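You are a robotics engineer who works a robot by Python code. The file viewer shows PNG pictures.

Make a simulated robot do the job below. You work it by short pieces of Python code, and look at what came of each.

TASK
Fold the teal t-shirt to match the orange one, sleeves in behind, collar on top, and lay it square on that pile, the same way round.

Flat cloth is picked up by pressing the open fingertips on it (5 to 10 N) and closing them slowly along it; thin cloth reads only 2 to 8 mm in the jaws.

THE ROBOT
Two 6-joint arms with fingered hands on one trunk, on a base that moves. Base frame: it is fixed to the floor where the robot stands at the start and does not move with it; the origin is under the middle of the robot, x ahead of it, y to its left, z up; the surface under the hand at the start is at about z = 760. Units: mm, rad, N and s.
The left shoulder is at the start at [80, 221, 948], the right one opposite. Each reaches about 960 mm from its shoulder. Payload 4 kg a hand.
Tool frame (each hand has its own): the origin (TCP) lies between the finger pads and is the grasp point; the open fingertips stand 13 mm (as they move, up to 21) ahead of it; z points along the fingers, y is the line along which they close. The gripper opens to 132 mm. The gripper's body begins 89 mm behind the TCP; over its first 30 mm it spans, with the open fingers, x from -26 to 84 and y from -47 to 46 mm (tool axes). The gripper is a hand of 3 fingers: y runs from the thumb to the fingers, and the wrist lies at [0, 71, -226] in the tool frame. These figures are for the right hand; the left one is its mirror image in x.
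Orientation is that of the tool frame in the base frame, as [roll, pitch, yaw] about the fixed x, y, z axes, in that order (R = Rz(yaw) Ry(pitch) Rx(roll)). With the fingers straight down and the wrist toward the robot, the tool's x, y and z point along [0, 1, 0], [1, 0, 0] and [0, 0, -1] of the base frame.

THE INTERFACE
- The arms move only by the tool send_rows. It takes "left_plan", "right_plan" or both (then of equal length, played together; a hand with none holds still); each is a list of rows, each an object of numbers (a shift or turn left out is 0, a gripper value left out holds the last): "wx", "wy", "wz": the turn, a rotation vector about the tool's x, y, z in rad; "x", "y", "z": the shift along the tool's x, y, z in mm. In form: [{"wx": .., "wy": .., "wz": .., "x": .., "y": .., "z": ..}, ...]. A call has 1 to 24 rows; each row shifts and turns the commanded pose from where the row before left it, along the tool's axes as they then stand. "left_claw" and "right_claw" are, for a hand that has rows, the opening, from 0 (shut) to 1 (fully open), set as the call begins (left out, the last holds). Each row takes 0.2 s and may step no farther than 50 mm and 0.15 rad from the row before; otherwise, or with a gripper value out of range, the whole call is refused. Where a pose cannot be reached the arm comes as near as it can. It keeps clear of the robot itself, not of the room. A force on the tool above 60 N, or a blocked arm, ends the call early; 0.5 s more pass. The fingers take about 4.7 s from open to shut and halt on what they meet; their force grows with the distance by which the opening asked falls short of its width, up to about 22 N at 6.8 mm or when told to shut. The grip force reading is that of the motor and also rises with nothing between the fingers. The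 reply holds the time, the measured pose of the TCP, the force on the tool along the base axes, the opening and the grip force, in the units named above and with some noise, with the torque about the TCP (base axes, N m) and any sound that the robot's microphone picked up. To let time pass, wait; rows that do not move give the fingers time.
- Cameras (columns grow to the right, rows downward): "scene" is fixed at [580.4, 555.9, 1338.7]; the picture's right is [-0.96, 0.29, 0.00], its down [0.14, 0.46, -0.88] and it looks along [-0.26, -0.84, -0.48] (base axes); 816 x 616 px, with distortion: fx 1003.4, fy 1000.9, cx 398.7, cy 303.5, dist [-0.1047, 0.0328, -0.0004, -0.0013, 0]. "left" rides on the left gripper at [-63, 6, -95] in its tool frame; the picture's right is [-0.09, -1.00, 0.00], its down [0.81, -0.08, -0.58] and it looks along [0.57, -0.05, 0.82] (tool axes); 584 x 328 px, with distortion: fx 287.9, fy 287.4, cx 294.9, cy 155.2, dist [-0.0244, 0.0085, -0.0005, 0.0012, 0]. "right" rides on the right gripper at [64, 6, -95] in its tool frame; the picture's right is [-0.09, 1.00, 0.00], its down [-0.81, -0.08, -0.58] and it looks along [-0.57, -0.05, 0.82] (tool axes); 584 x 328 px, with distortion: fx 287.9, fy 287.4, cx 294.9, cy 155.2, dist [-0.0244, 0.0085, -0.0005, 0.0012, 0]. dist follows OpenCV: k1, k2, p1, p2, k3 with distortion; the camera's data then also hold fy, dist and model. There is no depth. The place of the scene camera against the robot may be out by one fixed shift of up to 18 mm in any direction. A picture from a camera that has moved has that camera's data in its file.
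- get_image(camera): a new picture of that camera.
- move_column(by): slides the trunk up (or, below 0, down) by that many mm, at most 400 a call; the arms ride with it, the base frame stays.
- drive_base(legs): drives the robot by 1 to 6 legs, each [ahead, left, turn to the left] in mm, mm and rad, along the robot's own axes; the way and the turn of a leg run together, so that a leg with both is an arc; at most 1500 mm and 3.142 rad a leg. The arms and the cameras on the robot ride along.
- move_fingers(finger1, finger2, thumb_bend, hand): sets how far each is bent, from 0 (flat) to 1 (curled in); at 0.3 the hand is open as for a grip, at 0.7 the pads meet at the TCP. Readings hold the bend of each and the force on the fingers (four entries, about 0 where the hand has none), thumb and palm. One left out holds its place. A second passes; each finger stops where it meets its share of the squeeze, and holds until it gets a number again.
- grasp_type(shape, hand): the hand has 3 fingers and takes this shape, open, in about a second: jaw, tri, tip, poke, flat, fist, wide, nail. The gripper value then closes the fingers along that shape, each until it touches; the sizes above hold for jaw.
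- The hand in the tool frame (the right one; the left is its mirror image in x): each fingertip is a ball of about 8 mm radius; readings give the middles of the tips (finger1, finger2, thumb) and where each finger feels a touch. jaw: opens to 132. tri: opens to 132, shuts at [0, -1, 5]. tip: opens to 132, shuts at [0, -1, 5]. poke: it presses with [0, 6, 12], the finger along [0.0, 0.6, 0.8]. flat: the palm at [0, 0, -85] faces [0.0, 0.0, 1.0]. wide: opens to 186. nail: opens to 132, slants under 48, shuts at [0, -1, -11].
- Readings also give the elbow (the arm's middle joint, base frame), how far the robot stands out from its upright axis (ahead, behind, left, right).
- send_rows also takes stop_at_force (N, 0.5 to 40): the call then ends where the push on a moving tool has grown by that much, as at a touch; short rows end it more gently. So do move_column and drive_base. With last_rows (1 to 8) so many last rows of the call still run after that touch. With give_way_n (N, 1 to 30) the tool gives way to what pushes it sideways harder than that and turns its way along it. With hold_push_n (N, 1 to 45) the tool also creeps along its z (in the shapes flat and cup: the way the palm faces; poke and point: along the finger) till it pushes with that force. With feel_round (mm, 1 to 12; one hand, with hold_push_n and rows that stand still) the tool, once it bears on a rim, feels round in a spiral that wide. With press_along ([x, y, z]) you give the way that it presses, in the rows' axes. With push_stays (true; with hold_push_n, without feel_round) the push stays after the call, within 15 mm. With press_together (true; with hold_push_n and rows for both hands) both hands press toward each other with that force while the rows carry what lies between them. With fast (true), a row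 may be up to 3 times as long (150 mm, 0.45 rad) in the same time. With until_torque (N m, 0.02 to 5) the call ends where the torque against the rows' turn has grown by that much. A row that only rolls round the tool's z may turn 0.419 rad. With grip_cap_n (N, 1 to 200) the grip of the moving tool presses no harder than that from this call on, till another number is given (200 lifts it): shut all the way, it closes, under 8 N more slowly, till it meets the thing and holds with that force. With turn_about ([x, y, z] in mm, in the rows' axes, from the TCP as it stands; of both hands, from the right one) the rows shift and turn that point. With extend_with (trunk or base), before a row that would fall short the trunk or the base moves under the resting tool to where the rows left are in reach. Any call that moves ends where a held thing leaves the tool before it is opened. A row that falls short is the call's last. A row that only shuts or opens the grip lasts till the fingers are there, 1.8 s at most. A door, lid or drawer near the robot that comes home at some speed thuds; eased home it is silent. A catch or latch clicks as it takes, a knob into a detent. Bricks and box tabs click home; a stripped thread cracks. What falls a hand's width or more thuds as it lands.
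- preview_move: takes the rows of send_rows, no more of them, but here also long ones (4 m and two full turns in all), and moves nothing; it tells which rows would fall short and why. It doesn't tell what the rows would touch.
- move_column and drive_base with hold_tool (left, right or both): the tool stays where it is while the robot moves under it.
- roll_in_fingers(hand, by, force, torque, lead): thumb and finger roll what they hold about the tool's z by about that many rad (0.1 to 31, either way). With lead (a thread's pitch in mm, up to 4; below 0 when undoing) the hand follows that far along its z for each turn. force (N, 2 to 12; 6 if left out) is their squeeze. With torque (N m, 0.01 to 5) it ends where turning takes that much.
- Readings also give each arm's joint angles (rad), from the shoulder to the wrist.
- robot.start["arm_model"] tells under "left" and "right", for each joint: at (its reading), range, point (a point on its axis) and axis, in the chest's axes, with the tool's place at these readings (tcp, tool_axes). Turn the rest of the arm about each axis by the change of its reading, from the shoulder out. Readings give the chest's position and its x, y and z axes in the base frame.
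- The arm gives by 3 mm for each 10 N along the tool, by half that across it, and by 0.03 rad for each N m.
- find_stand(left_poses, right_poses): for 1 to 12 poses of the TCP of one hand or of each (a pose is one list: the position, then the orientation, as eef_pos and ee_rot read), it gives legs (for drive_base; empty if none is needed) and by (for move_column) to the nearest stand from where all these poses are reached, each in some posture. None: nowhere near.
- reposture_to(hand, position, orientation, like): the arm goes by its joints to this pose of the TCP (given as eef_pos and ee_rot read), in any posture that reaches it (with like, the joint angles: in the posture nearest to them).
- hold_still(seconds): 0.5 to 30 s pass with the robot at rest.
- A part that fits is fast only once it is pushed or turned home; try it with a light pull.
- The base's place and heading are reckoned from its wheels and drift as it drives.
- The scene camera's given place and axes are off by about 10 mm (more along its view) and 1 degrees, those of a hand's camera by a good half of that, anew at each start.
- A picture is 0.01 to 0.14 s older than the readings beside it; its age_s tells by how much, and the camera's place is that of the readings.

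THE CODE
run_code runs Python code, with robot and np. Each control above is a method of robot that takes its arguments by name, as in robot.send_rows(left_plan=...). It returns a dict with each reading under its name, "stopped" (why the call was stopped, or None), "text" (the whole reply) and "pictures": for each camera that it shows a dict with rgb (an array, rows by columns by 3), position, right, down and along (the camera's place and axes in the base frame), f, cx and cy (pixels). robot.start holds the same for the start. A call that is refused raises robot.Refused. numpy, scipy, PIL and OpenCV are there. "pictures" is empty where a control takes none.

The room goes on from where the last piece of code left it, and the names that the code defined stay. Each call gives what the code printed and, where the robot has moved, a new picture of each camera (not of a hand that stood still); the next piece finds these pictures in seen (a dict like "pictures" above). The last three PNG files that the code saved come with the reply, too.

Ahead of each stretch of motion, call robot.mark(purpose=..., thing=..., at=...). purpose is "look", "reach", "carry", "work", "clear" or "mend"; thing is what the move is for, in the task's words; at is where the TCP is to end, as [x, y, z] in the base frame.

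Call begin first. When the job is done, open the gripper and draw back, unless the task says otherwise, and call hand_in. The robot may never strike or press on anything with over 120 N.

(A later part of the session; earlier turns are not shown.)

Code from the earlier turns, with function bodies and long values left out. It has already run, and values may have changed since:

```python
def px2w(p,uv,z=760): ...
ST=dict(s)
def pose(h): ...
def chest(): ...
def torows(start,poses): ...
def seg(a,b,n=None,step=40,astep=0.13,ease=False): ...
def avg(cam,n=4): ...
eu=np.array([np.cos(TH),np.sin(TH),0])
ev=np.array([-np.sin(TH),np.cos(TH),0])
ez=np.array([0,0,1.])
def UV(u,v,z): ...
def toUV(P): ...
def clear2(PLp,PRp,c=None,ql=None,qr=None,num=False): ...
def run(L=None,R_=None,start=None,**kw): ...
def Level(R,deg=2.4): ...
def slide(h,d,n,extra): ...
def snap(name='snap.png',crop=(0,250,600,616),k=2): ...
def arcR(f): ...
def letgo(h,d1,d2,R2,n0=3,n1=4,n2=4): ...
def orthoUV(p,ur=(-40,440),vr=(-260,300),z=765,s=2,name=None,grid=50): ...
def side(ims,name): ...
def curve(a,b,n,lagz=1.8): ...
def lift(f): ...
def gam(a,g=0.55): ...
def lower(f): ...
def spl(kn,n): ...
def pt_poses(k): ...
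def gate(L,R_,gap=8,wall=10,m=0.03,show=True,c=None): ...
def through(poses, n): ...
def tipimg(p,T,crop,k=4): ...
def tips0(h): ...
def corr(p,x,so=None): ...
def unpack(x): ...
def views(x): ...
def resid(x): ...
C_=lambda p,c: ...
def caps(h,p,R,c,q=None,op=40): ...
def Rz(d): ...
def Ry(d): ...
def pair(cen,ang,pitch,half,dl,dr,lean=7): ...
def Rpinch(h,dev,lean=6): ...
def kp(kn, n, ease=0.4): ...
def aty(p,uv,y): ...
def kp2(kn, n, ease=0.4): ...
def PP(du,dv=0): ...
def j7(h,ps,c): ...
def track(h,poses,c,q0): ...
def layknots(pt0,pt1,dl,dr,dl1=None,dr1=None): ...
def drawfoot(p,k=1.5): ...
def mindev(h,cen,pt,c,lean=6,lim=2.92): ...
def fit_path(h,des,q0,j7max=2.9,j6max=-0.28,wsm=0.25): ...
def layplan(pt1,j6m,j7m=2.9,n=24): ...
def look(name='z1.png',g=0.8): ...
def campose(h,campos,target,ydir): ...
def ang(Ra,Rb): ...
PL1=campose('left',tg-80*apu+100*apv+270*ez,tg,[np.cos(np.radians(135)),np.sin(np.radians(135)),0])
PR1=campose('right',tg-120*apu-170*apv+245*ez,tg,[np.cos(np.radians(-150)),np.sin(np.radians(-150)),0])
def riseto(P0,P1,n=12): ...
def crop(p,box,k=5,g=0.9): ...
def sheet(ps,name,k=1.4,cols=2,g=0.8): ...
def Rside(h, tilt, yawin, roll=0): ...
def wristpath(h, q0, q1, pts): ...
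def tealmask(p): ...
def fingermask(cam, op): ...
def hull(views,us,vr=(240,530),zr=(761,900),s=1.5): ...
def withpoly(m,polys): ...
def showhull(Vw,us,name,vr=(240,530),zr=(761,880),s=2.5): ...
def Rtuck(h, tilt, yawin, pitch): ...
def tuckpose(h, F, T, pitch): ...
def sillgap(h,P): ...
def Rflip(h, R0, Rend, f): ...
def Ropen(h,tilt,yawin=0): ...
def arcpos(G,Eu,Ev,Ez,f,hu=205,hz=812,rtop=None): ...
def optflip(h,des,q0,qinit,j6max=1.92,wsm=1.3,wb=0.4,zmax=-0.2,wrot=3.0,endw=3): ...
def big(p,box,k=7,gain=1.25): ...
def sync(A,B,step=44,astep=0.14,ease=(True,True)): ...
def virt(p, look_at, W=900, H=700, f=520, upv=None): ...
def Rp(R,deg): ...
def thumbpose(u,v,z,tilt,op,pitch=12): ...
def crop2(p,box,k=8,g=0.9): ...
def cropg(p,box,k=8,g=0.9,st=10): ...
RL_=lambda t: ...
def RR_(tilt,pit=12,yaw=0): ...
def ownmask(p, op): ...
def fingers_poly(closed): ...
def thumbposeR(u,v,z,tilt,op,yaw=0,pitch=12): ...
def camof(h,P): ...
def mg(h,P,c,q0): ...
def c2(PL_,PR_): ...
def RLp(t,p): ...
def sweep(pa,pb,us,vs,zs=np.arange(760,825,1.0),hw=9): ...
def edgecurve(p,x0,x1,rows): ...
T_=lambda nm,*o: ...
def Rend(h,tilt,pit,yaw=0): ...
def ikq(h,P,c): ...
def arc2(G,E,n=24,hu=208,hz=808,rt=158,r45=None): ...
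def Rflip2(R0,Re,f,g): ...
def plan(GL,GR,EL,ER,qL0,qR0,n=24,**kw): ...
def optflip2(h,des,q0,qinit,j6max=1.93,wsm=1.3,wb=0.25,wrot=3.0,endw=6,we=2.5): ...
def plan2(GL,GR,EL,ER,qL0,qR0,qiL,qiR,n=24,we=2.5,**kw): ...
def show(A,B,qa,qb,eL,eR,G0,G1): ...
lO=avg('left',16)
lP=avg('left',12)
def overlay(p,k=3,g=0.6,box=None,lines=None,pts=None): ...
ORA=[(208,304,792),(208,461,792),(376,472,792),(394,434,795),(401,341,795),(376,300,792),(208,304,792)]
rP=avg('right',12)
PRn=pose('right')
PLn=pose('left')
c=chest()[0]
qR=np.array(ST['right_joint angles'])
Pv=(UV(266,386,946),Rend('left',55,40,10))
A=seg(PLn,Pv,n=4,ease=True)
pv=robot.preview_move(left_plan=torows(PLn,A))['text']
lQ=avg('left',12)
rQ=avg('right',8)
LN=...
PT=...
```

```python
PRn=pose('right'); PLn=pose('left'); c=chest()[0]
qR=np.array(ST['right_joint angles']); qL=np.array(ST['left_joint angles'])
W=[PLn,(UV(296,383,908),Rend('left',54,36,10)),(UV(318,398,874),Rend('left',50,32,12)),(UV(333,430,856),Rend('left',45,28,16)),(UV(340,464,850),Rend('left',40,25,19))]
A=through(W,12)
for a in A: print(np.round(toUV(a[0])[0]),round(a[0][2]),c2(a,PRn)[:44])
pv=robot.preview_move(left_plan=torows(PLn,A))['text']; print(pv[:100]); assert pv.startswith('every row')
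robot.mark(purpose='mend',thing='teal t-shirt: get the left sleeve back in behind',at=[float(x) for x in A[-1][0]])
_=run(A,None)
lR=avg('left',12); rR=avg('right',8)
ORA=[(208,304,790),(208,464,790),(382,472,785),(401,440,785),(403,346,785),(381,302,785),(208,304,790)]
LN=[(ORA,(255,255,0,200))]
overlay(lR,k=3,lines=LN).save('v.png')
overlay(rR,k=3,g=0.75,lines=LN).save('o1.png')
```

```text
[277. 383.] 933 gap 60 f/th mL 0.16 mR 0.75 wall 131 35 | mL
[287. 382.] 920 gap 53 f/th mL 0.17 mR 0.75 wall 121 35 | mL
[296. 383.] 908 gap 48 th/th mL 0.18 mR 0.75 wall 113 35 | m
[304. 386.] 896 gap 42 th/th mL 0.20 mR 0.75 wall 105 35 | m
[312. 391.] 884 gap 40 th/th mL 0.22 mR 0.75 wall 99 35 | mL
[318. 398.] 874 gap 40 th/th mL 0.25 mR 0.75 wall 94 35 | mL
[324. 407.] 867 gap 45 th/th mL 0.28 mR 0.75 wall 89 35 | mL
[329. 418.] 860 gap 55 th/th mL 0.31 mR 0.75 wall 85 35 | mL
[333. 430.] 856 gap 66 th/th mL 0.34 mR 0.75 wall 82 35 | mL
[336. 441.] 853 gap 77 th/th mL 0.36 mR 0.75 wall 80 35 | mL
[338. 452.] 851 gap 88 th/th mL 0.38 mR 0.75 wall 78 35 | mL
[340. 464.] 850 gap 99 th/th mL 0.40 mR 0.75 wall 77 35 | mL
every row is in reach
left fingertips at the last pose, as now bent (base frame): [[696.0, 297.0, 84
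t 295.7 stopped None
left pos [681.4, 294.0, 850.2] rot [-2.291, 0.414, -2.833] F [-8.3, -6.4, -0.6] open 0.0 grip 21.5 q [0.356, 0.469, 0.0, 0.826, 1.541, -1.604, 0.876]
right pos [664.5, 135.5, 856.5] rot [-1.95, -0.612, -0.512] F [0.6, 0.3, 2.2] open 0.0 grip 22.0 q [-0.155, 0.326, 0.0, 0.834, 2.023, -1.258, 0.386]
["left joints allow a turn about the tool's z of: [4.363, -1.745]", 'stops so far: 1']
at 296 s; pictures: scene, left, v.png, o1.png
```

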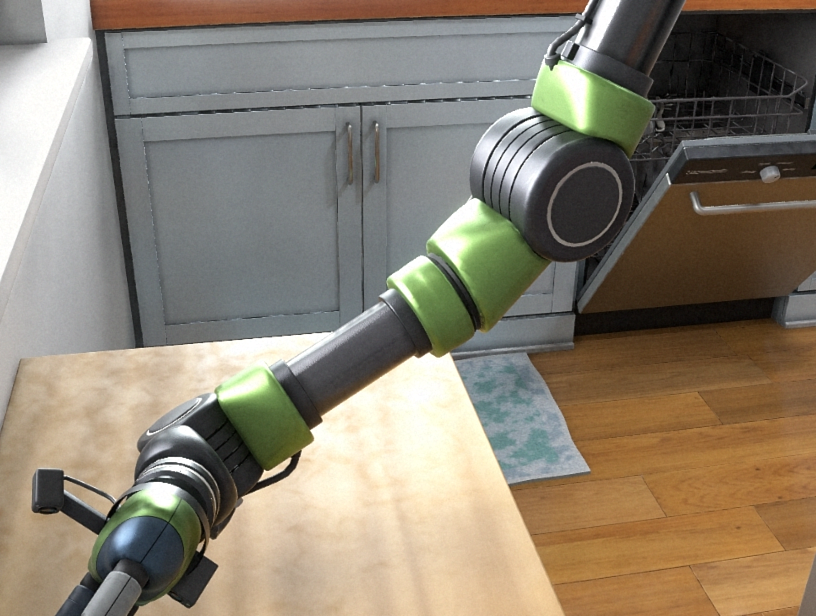

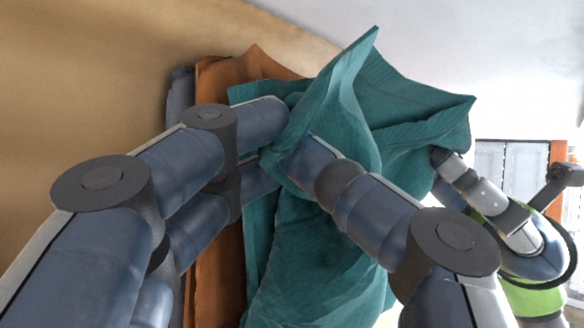

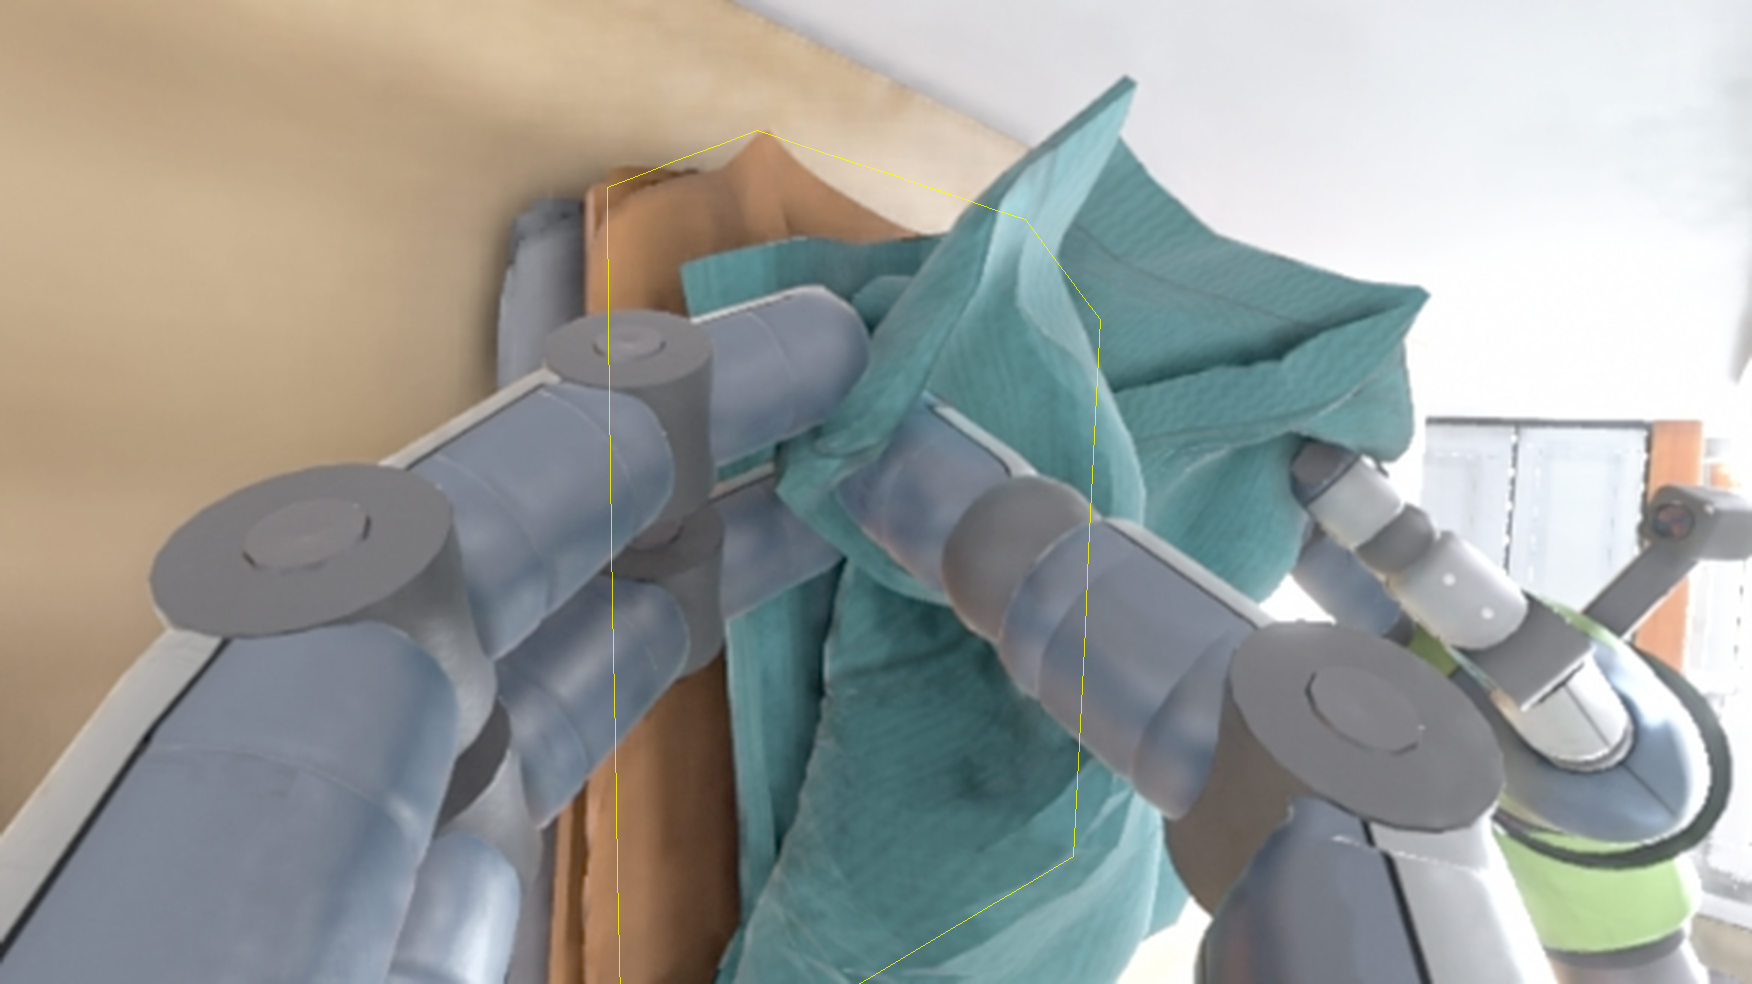

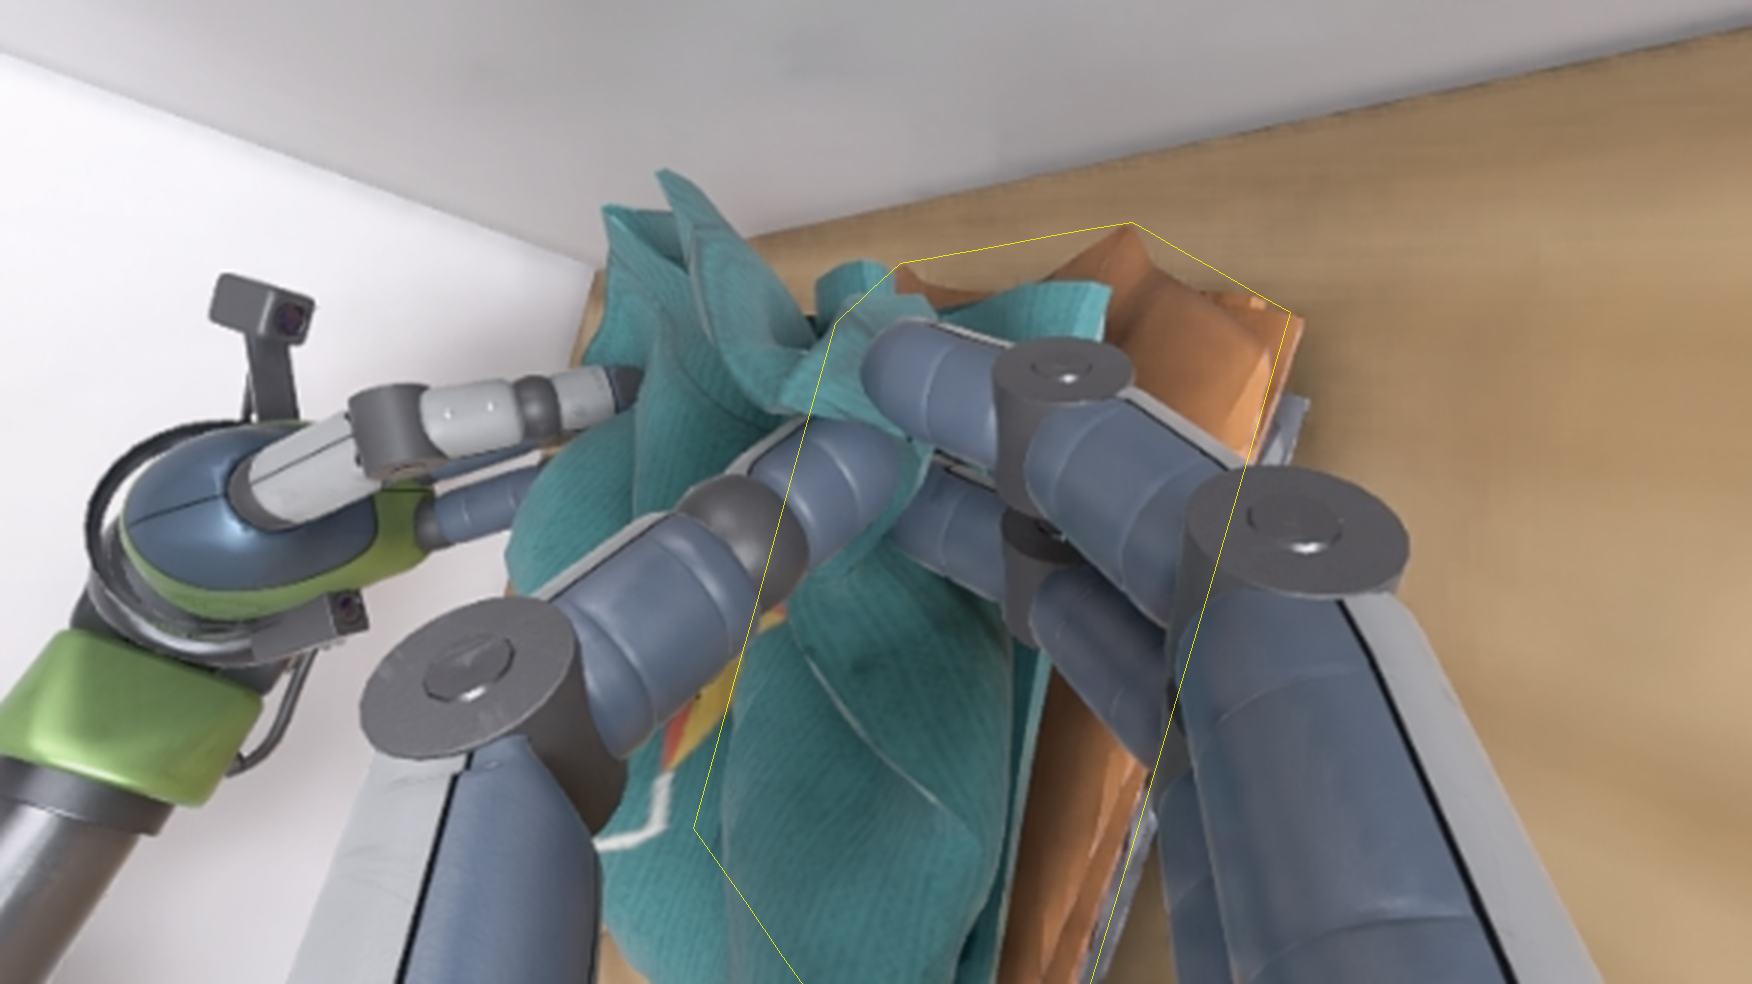

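```python
T_('collar L',(lR,(376,26)),(rR,(202,69)))
T_('collar R',(lR,(476,97)),(rR,(221,57)))
print(toUV(pose('left')[0]),toUV(pose('right')[0]))
for nm,p,uv in (('hemL',lR,(227,88)),('edge',lR,(242,206)),('edge',lR,(247,300)),('edge',lR,(239,325)),('near',lR,(391,302)),('near',lR,(383,320)),('nearR',rR,(201,300)),('nearR',rR,(216,325)),('edgeR',rR,(349,218)),('edgeR',rR,(334,325)),('lidR',rR,(335,230)),('lidR',rR,(320,322)),('hump',rR,(169,183))):
    print(nm,uv,[tuple(int(x) for x in toUV(px2w(p,[uv],z)[0])[0]) for z in (800,810,820,835,850)])
side([virt(lR,UV(290,385,810),W=900,H=900,f=420),virt(rR,UV(290,385,810),W=900,H=900,f=420)],'v.png')
```

```text
collar L (array([386.2, 449.6]), np.float64(871.9), [(np.float64(-2.9), np.float64(3.9)), (np.float64(-0.9), np.float64(-2.0))])
collar R (array([373.9, 349.9]), np.float64(884.6), [(np.float64(-3.3), np.float64(2.9)), (np.float64(-2.2), np.float64(-4.6))])
[[340.68 464.79]] [[338.21 305.41]]
hemL (227, 88) [(368, 465), (366, 471), (364, 478), (361, 487), (358, 497)]
edge (242, 206) [(305, 452), (308, 459), (311, 467), (315, 478), (319, 489)]
edge (247, 300) [(249, 445), (256, 453), (263, 461), (274, 473), (285, 485)]
edge (239, 325) [(236, 450), (244, 458), (252, 465), (265, 477), (277, 488)]
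near (391, 302) [(173, 246), (186, 269), (199, 293), (219, 328), (239, 363)]
near (383, 320) [(159, 263), (174, 285), (188, 307), (209, 340), (231, 373)]
nearR (201, 300) [(164, 496), (179, 471), (193, 447), (215, 410), (236, 373)]
nearR (216, 325) [(169, 446), (183, 425), (197, 405), (218, 374), (239, 344)]
edgeR (349, 218) [(310, 322), (312, 312), (314, 302), (317, 287), (320, 273)]
edgeR (334, 325) [(255, 312), (262, 303), (268, 294), (278, 281), (288, 267)]
lidR (335, 230) [(300, 330), (303, 319), (306, 309), (310, 293), (314, 278)]
lidR (320, 322) [(251, 322), (257, 312), (264, 302), (275, 288), (285, 273)]
hump (169, 183) [(223, 826), (232, 773), (242, 720), (256, 641), (270, 562)]
at 296 s; pictures: v.png
```

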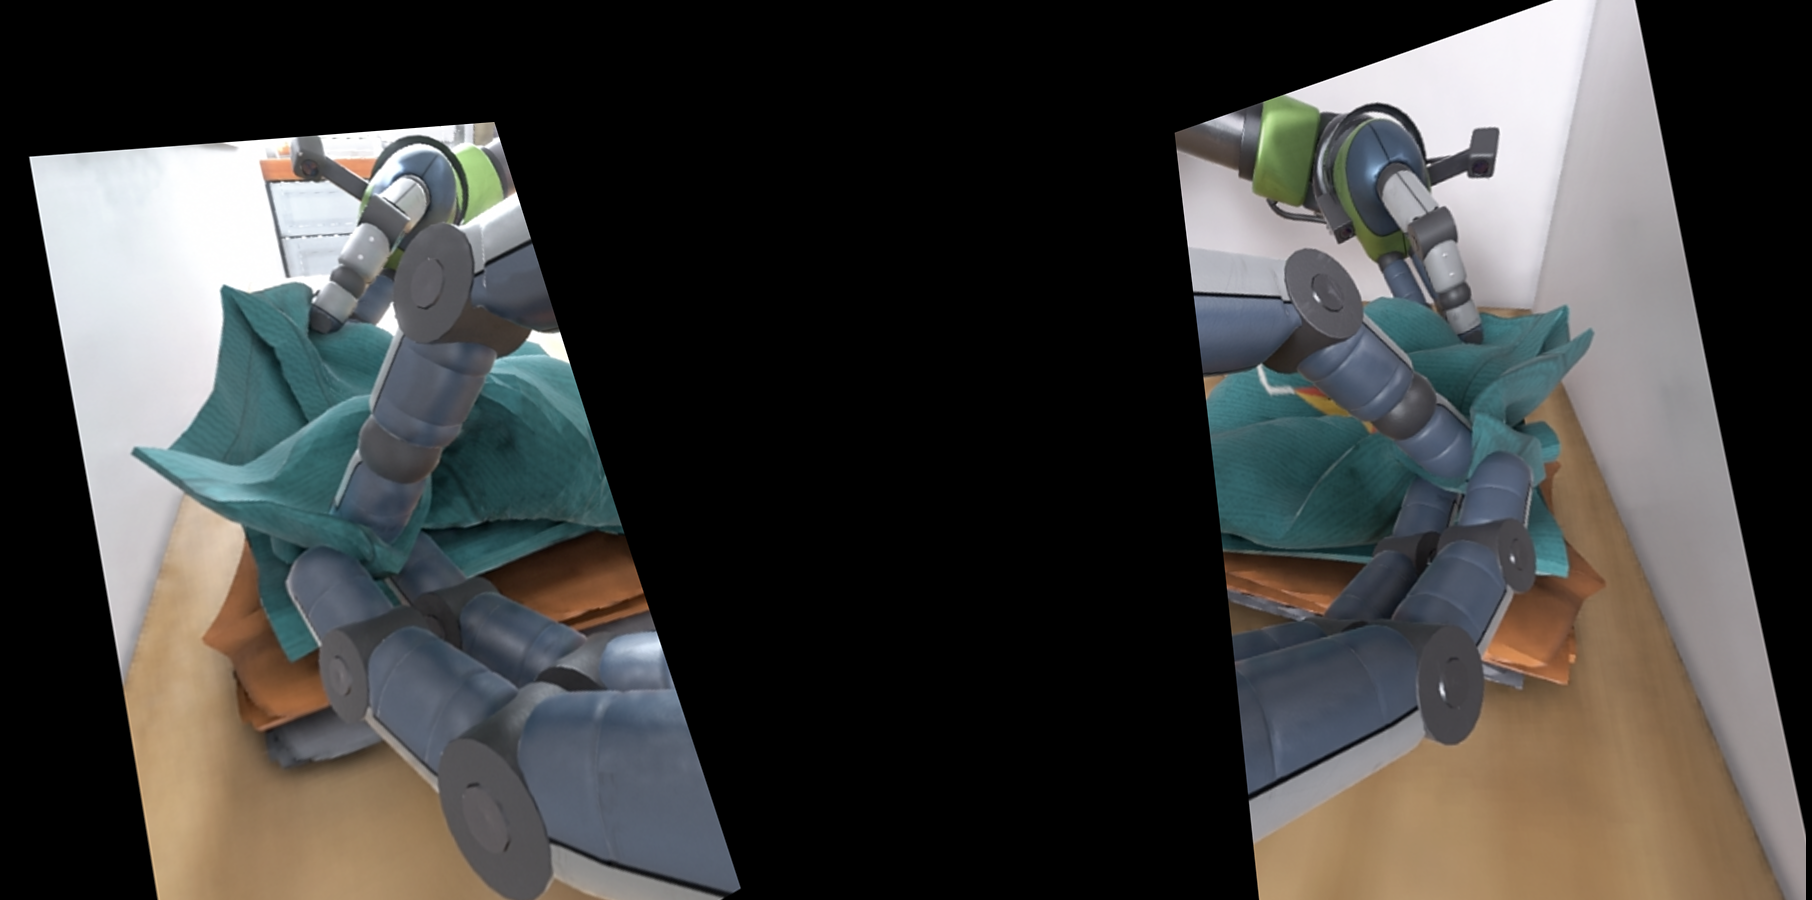

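```python
PRn=pose('right'); PLn=pose('left'); c=chest()[0]
qR=np.array(ST['right_joint angles']); qL=np.array(ST['left_joint angles'])
EL=(UV(346,466,832),Rend('left',37,22,20)); ER=(UV(348,303,833),Rend('right',50,27,24))
print(c2(EL,ER),sillgap('right',ER),ang(PRn[1],ER[1]),ang(PLn[1],EL[1]))
A=seg(PLn,EL,n=4,ease=True)+[EL]; B=seg(PRn,ER,n=4,ease=True)+[ER]
print([sillgap('right',b) for b in B])
pv=robot.preview_move(left_plan=torows(PLn,A),right_plan=torows(PRn,B))['text']; print(pv[:100]); assert pv.startswith('every row')
robot.mark(purpose='work',thing='teal t-shirt: lay the shoulders on the pile',at=[float(x) for x in ER[0]])
_=run(A,B)
lS=avg('left',10); rS=avg('right',8)
overlay(lS,k=3,lines=LN).save('v.png')
overlay(rS,k=3,g=0.75,lines=LN).save('o1.png')
```

```text
gap 101 th/th mL 0.47 mR 0.79 wall 68 30 | mL 0.47 mR 0.79 24 12.546583595139444 5.151838110162332
[33, 27, 24, 24, 24]
every row is in reach
left fingertips at the last pose, as now bent (base frame): [[700.0, 298.0, 82
t 297.1 stopped None
left pos [686.7, 294.0, 831.6] rot [-2.359, 0.359, -2.826] F [-8.7, -5.7, -0.2] open 0.0 grip 22.2 q [0.339, 0.487, 0.0, 0.785, 1.492, -1.539, 0.911]
right pos [674.0, 132.1, 833.9] rot [-2.061, -0.431, -0.523] F [0.4, 0.6, 1.3] open 0.0 grip 22.3 q [-0.166, 0.332, 0.0, 0.836, 2.023, -1.117, 0.56]
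["left joints allow a turn about the tool's z of: [4.363, -1.745]", "right joints allow a turn about the tool's z of: [1.047, -4.363]", 'stops so far: 1']
at 297 s; pictures: scene, right, left, v.png, o1.png
```

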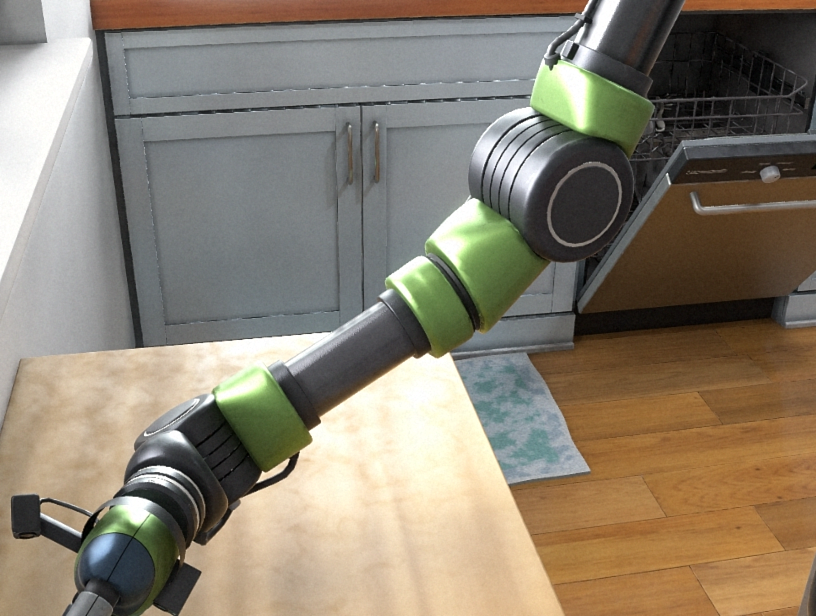

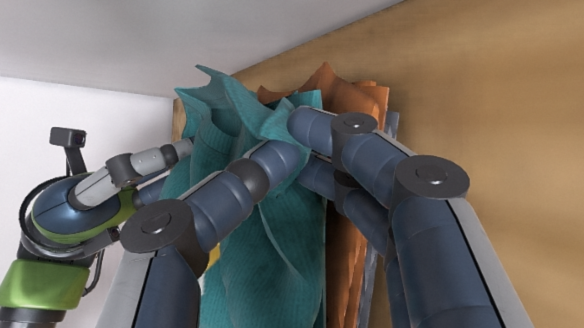

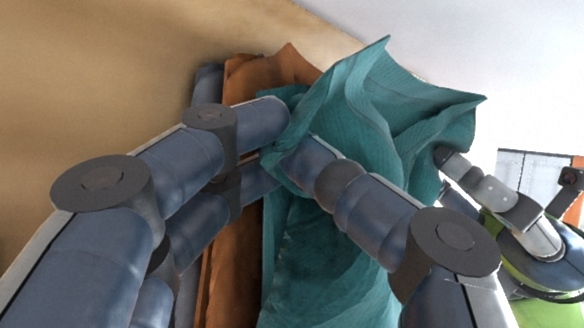

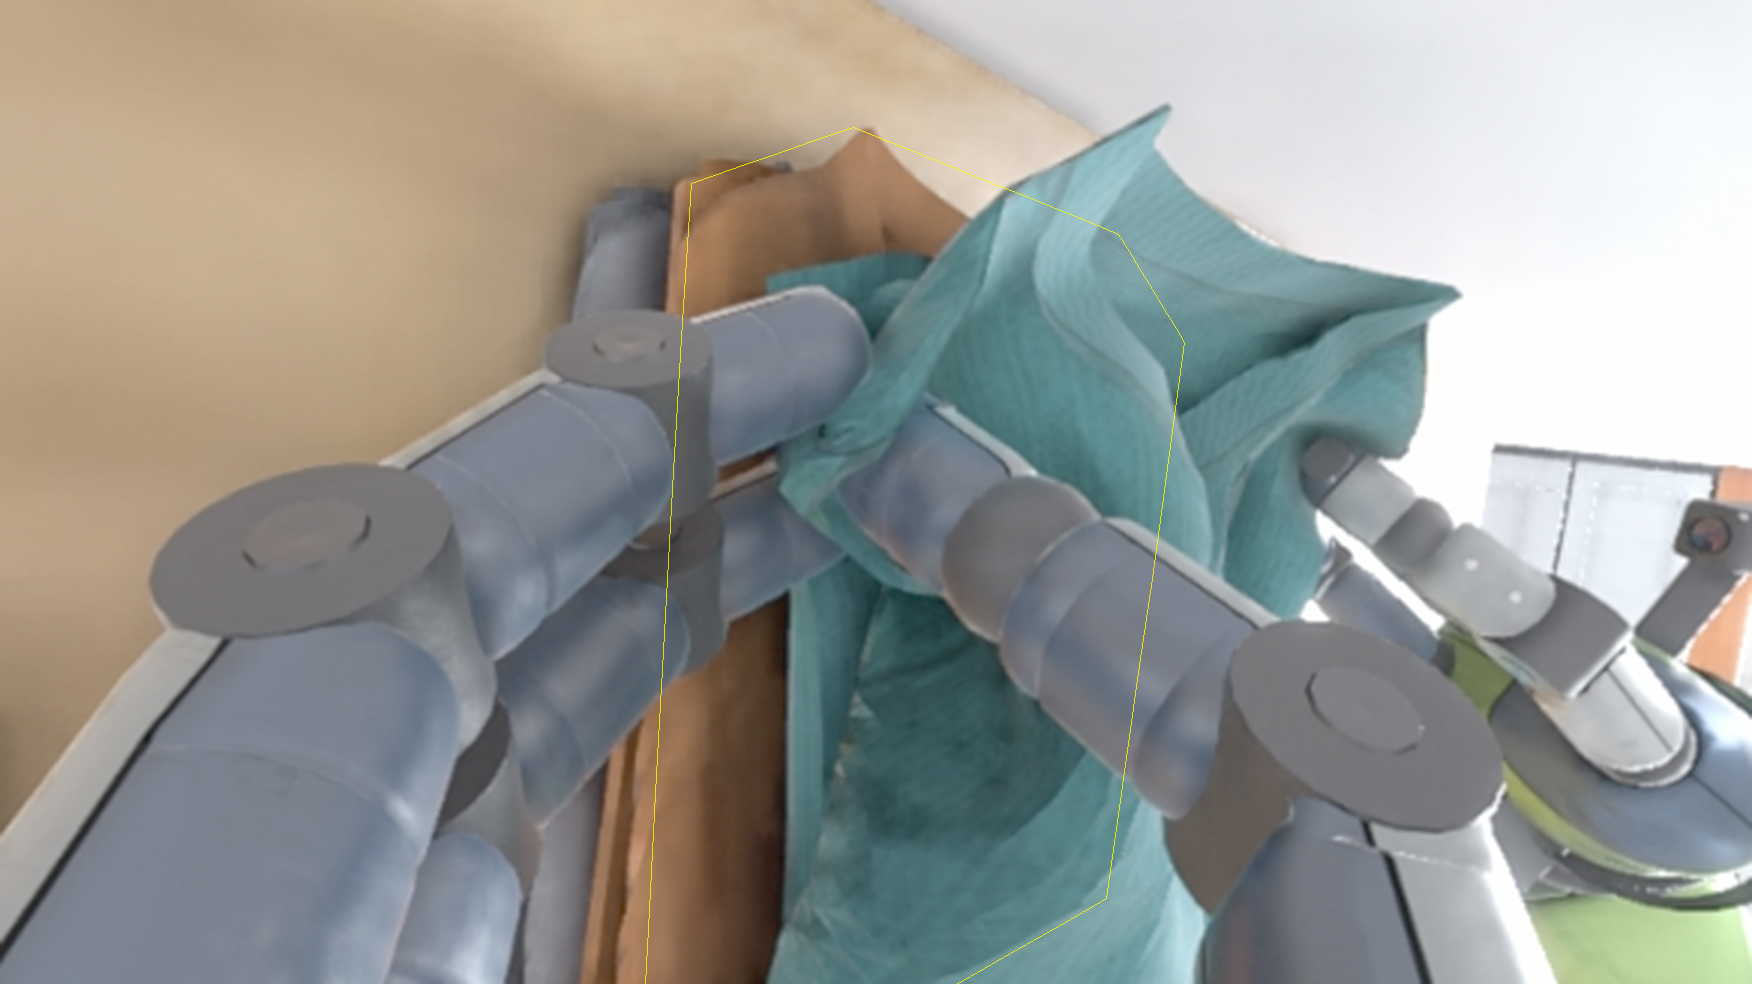

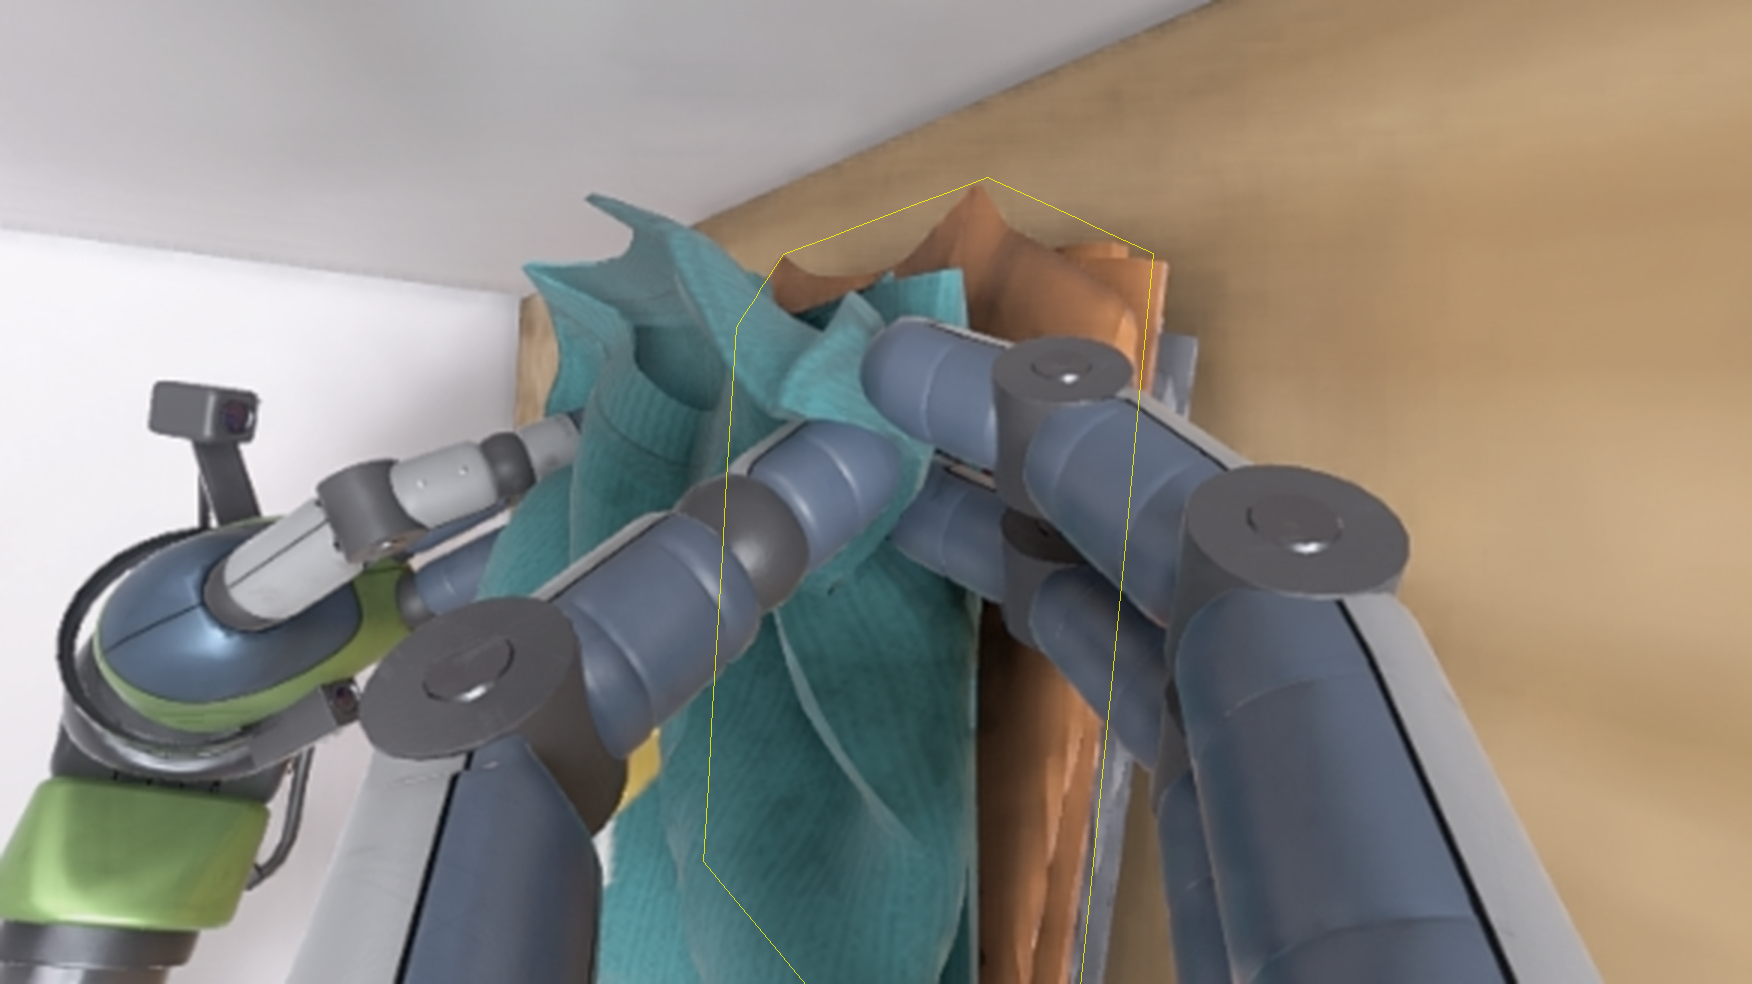

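```python
PRn=pose('right'); PLn=pose('left'); c=chest()[0]
qR=np.array(ST['right_joint angles']); qL=np.array(ST['left_joint angles'])
for h,P in (('left',PL1),('right',PR1)):
    print(h,np.round(toUV(P[0])[0]),round(P[0][2]),np.round(P[1],2).tolist(),camof(h,P),ikq(h,P,c))
def relpath(h,P):
    p,R=P; out=ev*(1 if h=='left' else -1); zt=R[:,2]
    L=[(p,R),(p-ez*0.5,R),(p-ez*1+out*0.5,R),(p-ez*1.5+out*1,R),(p-ez*2+out*2,R),(p-ez*1+out*4-zt*3,R),(p+out*6-zt*10,R),(p+out*7-zt*22,R),(p+out*7-zt*40+ez*3,R)]
    return L
A=relpath('left',PLn); B=relpath('right',PRn)
print([sillgap('right',b) for b in B],[c2(a,b)[:40] for a,b in zip(A,B)][-3:])
pv=robot.preview_move(left_plan=torows(PLn,A),right_plan=torows(PRn,B))['text']; print(pv[:100])
```

```text
left [251. 447.] 982 [[-0.46, -0.68, 0.58], [-0.76, 0.63, 0.14], [-0.46, -0.38, -0.8]] (array([217., 483.]), 1085, array([310., 375.])) [-0.02 -0.1   0.    2.16  0.36 -0.92  2.28]
right [229. 272.] 972 [[0.18, -0.8, 0.57], [-0.96, -0.27, -0.07], [0.21, -0.54, -0.82]] (array([187., 211.]), 1060, array([315., 407.])) [-0.72  0.01  0.    1.99 -0.74 -0.92 -2.66]
[24, 24, 25, 25, 25, 25, 25, 29, 38] ['gap 125 th/th mL 0.44 mR 0.87 wall 72 31', 'gap 143 th/th mL 0.42 mR 0.88 wall 79 34', 'gap 165 th/th mL 0.39 mR 0.88 wall 88 40']
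every row is in reach
left fingertips at the last pose, as now bent (base frame): [[683.0, 329.0, 85
at 297 s; pictures: scene
```

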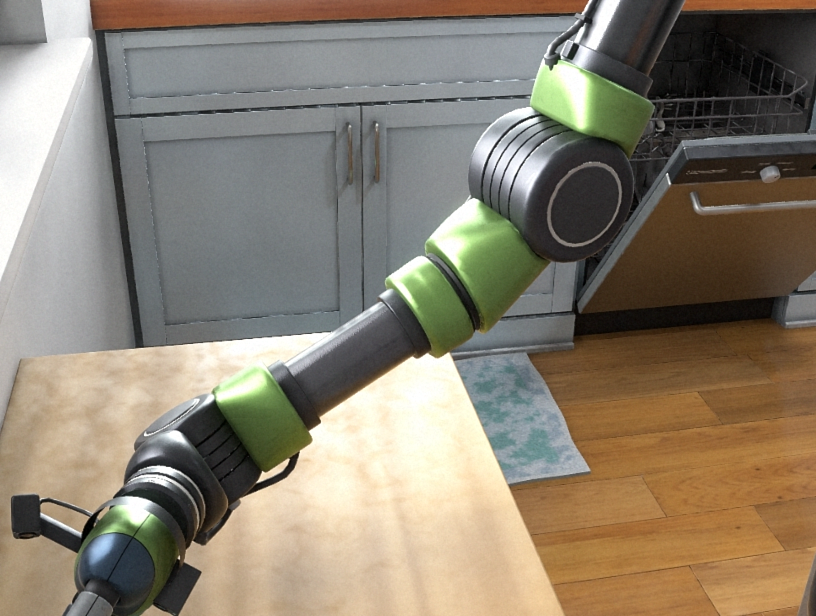

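```python
robot.mark(purpose='clear',thing='teal t-shirt: let go of the shoulders',at=[float(x) for x in B[-1][0]])
_=run(A,B,left_claw=32/132,right_claw=32/132)
lT=avg('left',10); rT=avg('right',8)
overlay(lT,k=3,g=0.7,lines=LN).save('v.png')
overlay(rT,k=3,g=0.75,lines=LN).save('o1.png')
```

```text
t 300.2 stopped None
left pos [668.7, 324.9, 861.3] rot [-2.361, 0.36, -2.823] F [-8.4, -6.5, -0.8] open 32.0 grip 0.1 q [0.405, 0.422, 0.0, 0.983, 1.477, -1.614, 1.037]
right pos [649.2, 98.7, 853.7] rot [-2.064, -0.429, -0.522] F [0.7, 0.8, 1.1] open 32.9 grip 0.0 q [-0.098, 0.197, 0.0, 1.094, 1.93, -1.124, 0.719]
["left joints allow a turn about the tool's z of: [4.363, -1.571]", "right joints allow a turn about the tool's z of: [1.222, -4.363]", 'stops so far: 1']
at 300 s; pictures: scene, right, left, v.png, o1.png
```

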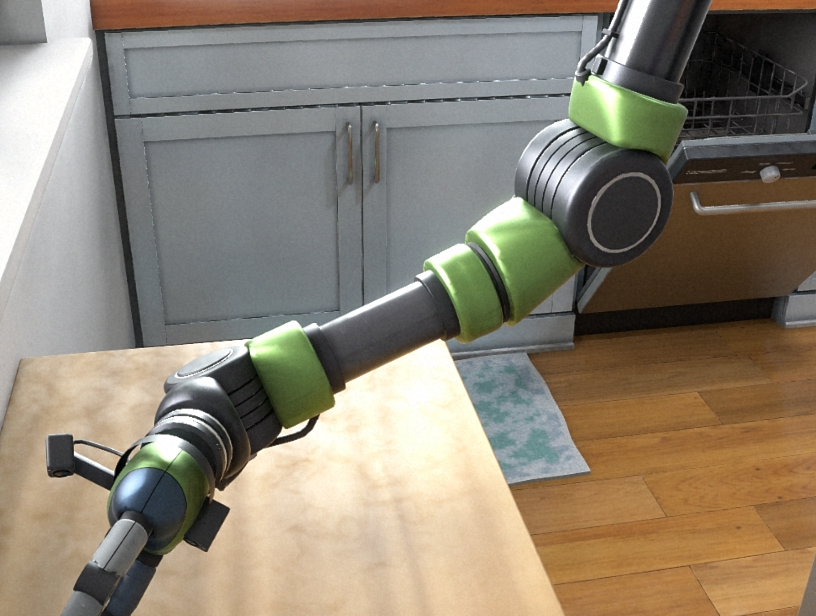

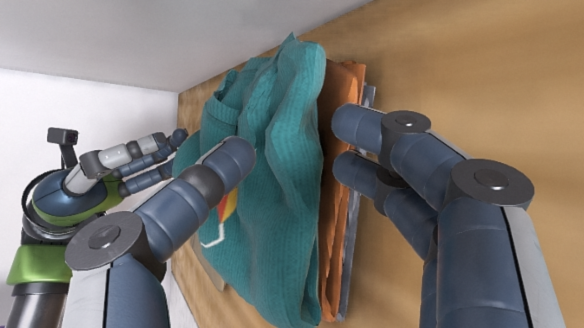

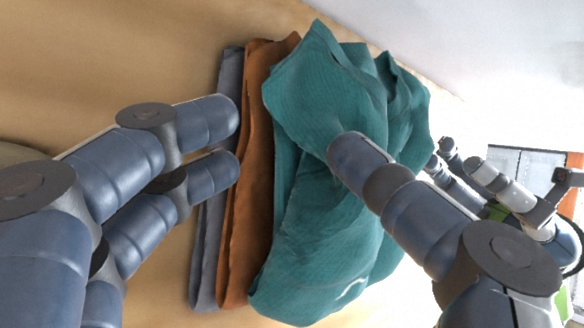

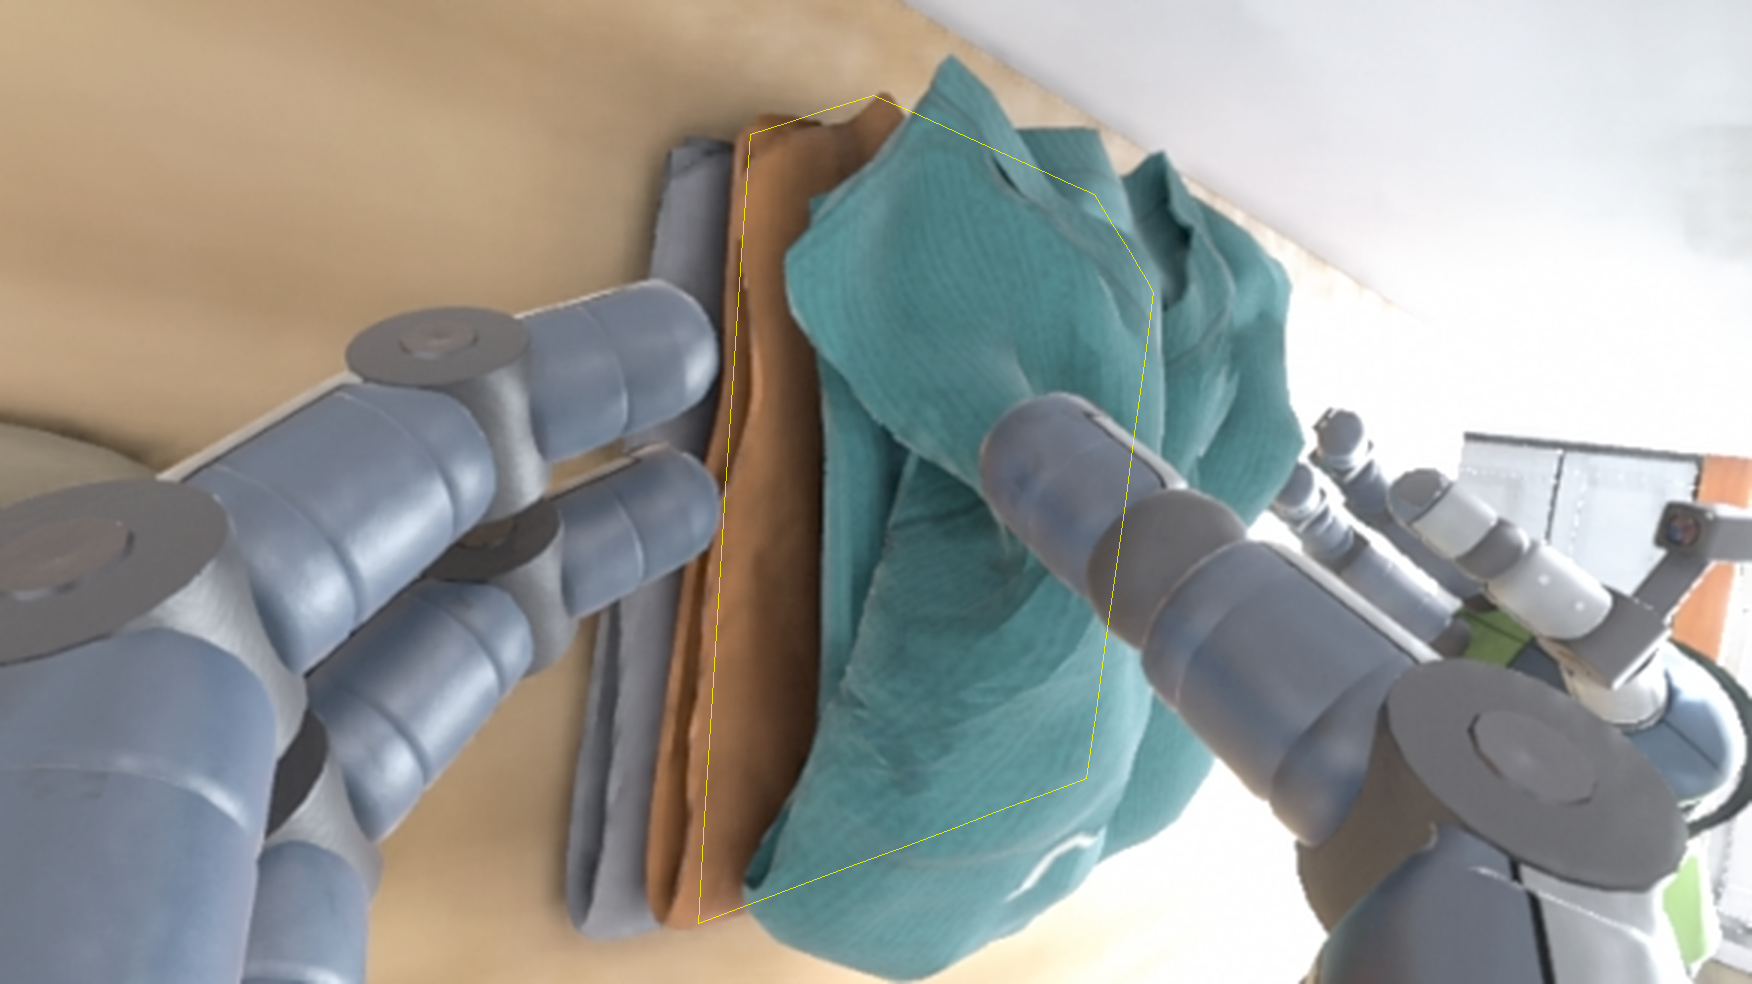

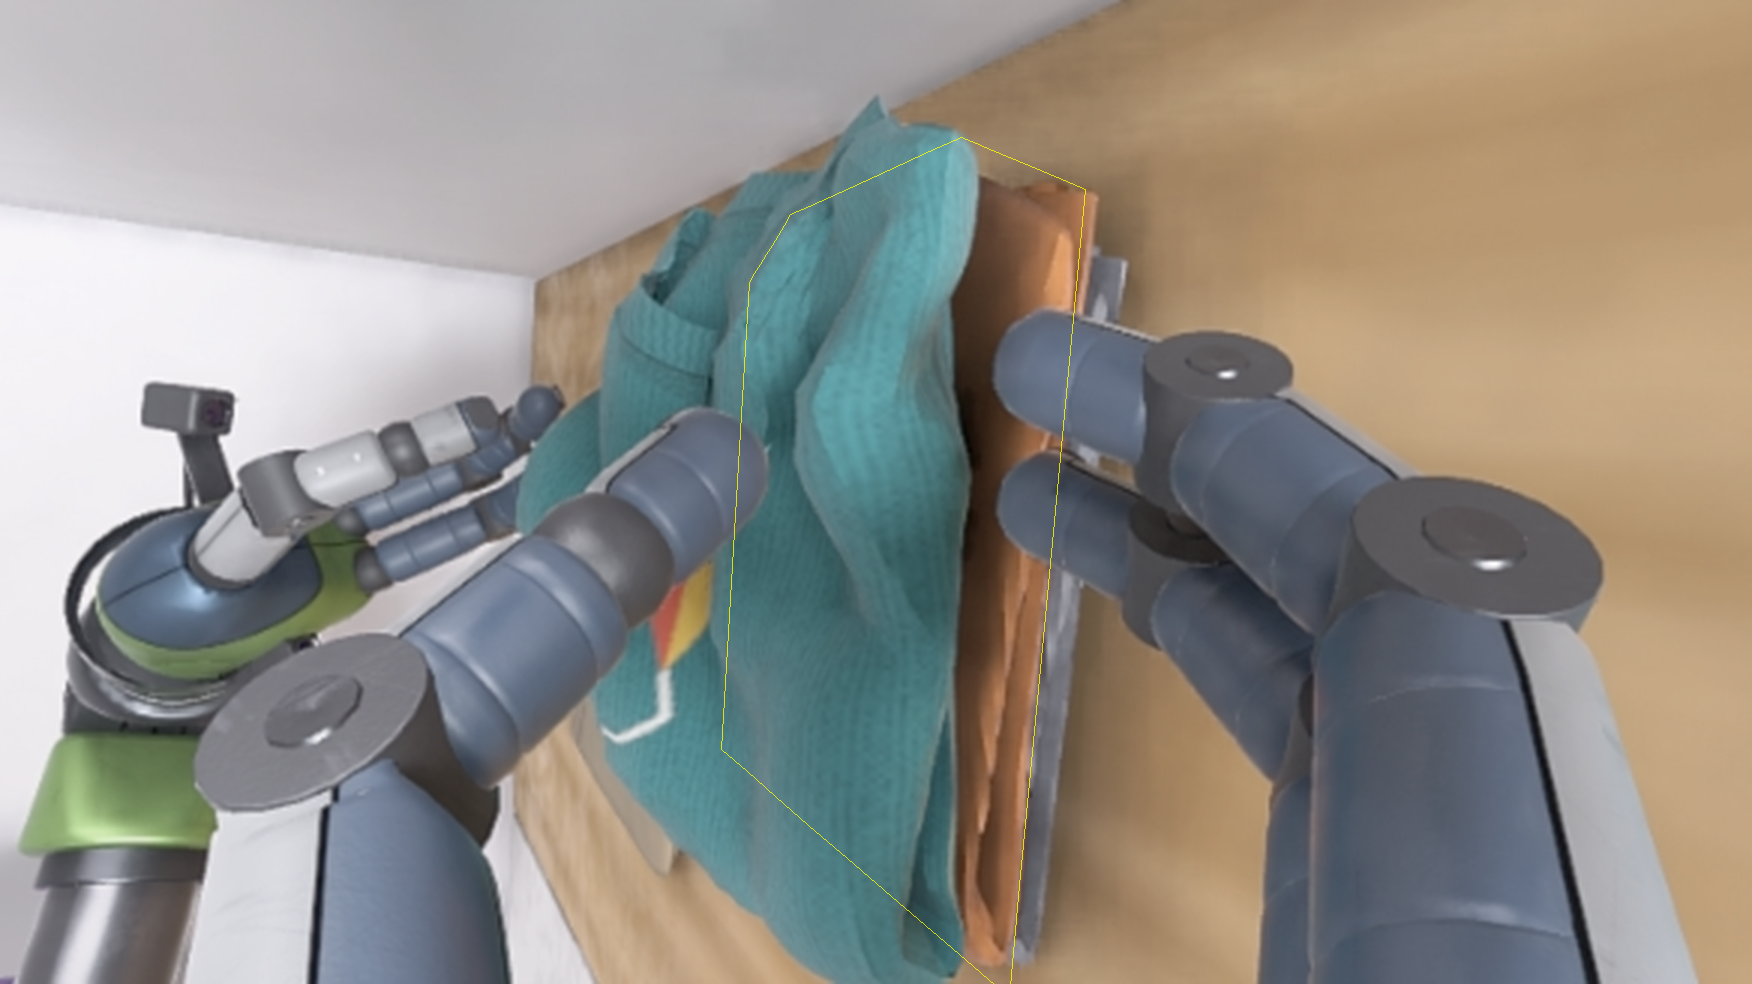

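```python
PRn=pose('right'); PLn=pose('left'); c=chest()[0]
qR=np.array(ST['right_joint angles']); qL=np.array(ST['left_joint angles'])
for cl,tl,cr,tr in (((285,505,1070),(275,395,820),(270,250,1060),(275,375,820)),((270,490,1080),(265,400,820),(255,240,1060),(265,370,820))):
    PLk=campose('left',UV(*cl),UV(*tl),ev); PRk=campose('right',UV(*cr),UV(*tr),-ev)
    print(np.round(toUV(PLk[0])[0]),round(PLk[0][2]),np.round(toUV(PRk[0])[0]),round(PRk[0][2]),c2(PLk,PRk),ang(PLn[1],PLk[1]),ang(PRn[1],PRk[1]),sillgap('right',PRk),track('left',[PLk],c,qL),track('right',[PRk],c,qR))
```

```text
[283. 459.] 966 [275. 303.] 959 gap 74 th/th mL 0.37 mR 0.71 wall 134 92 | mL 0.37 mR 0.71 20.71348144140529 30.095027917098278 117 [[ 0.3   0.2   0.    1.75  1.18 -1.64  1.38]] [[-0.38  0.06  0.    1.86  0.8  -0.89  1.77]]
[270. 452.] 972 [262. 295.] 960 gap 72 th/th mL 0.36 mR 0.66 wall 149 104 | mL 0.36 mR 0.66 25.481611758354827 29.11452023793206 129 [[ 0.27  0.15  0.    1.85  1.11 -1.65  1.39]] [[-0.37  0.01  0.    1.9   0.82 -0.87  1.73]]
at 300 s; pictures: none, as the robot has not moved
```

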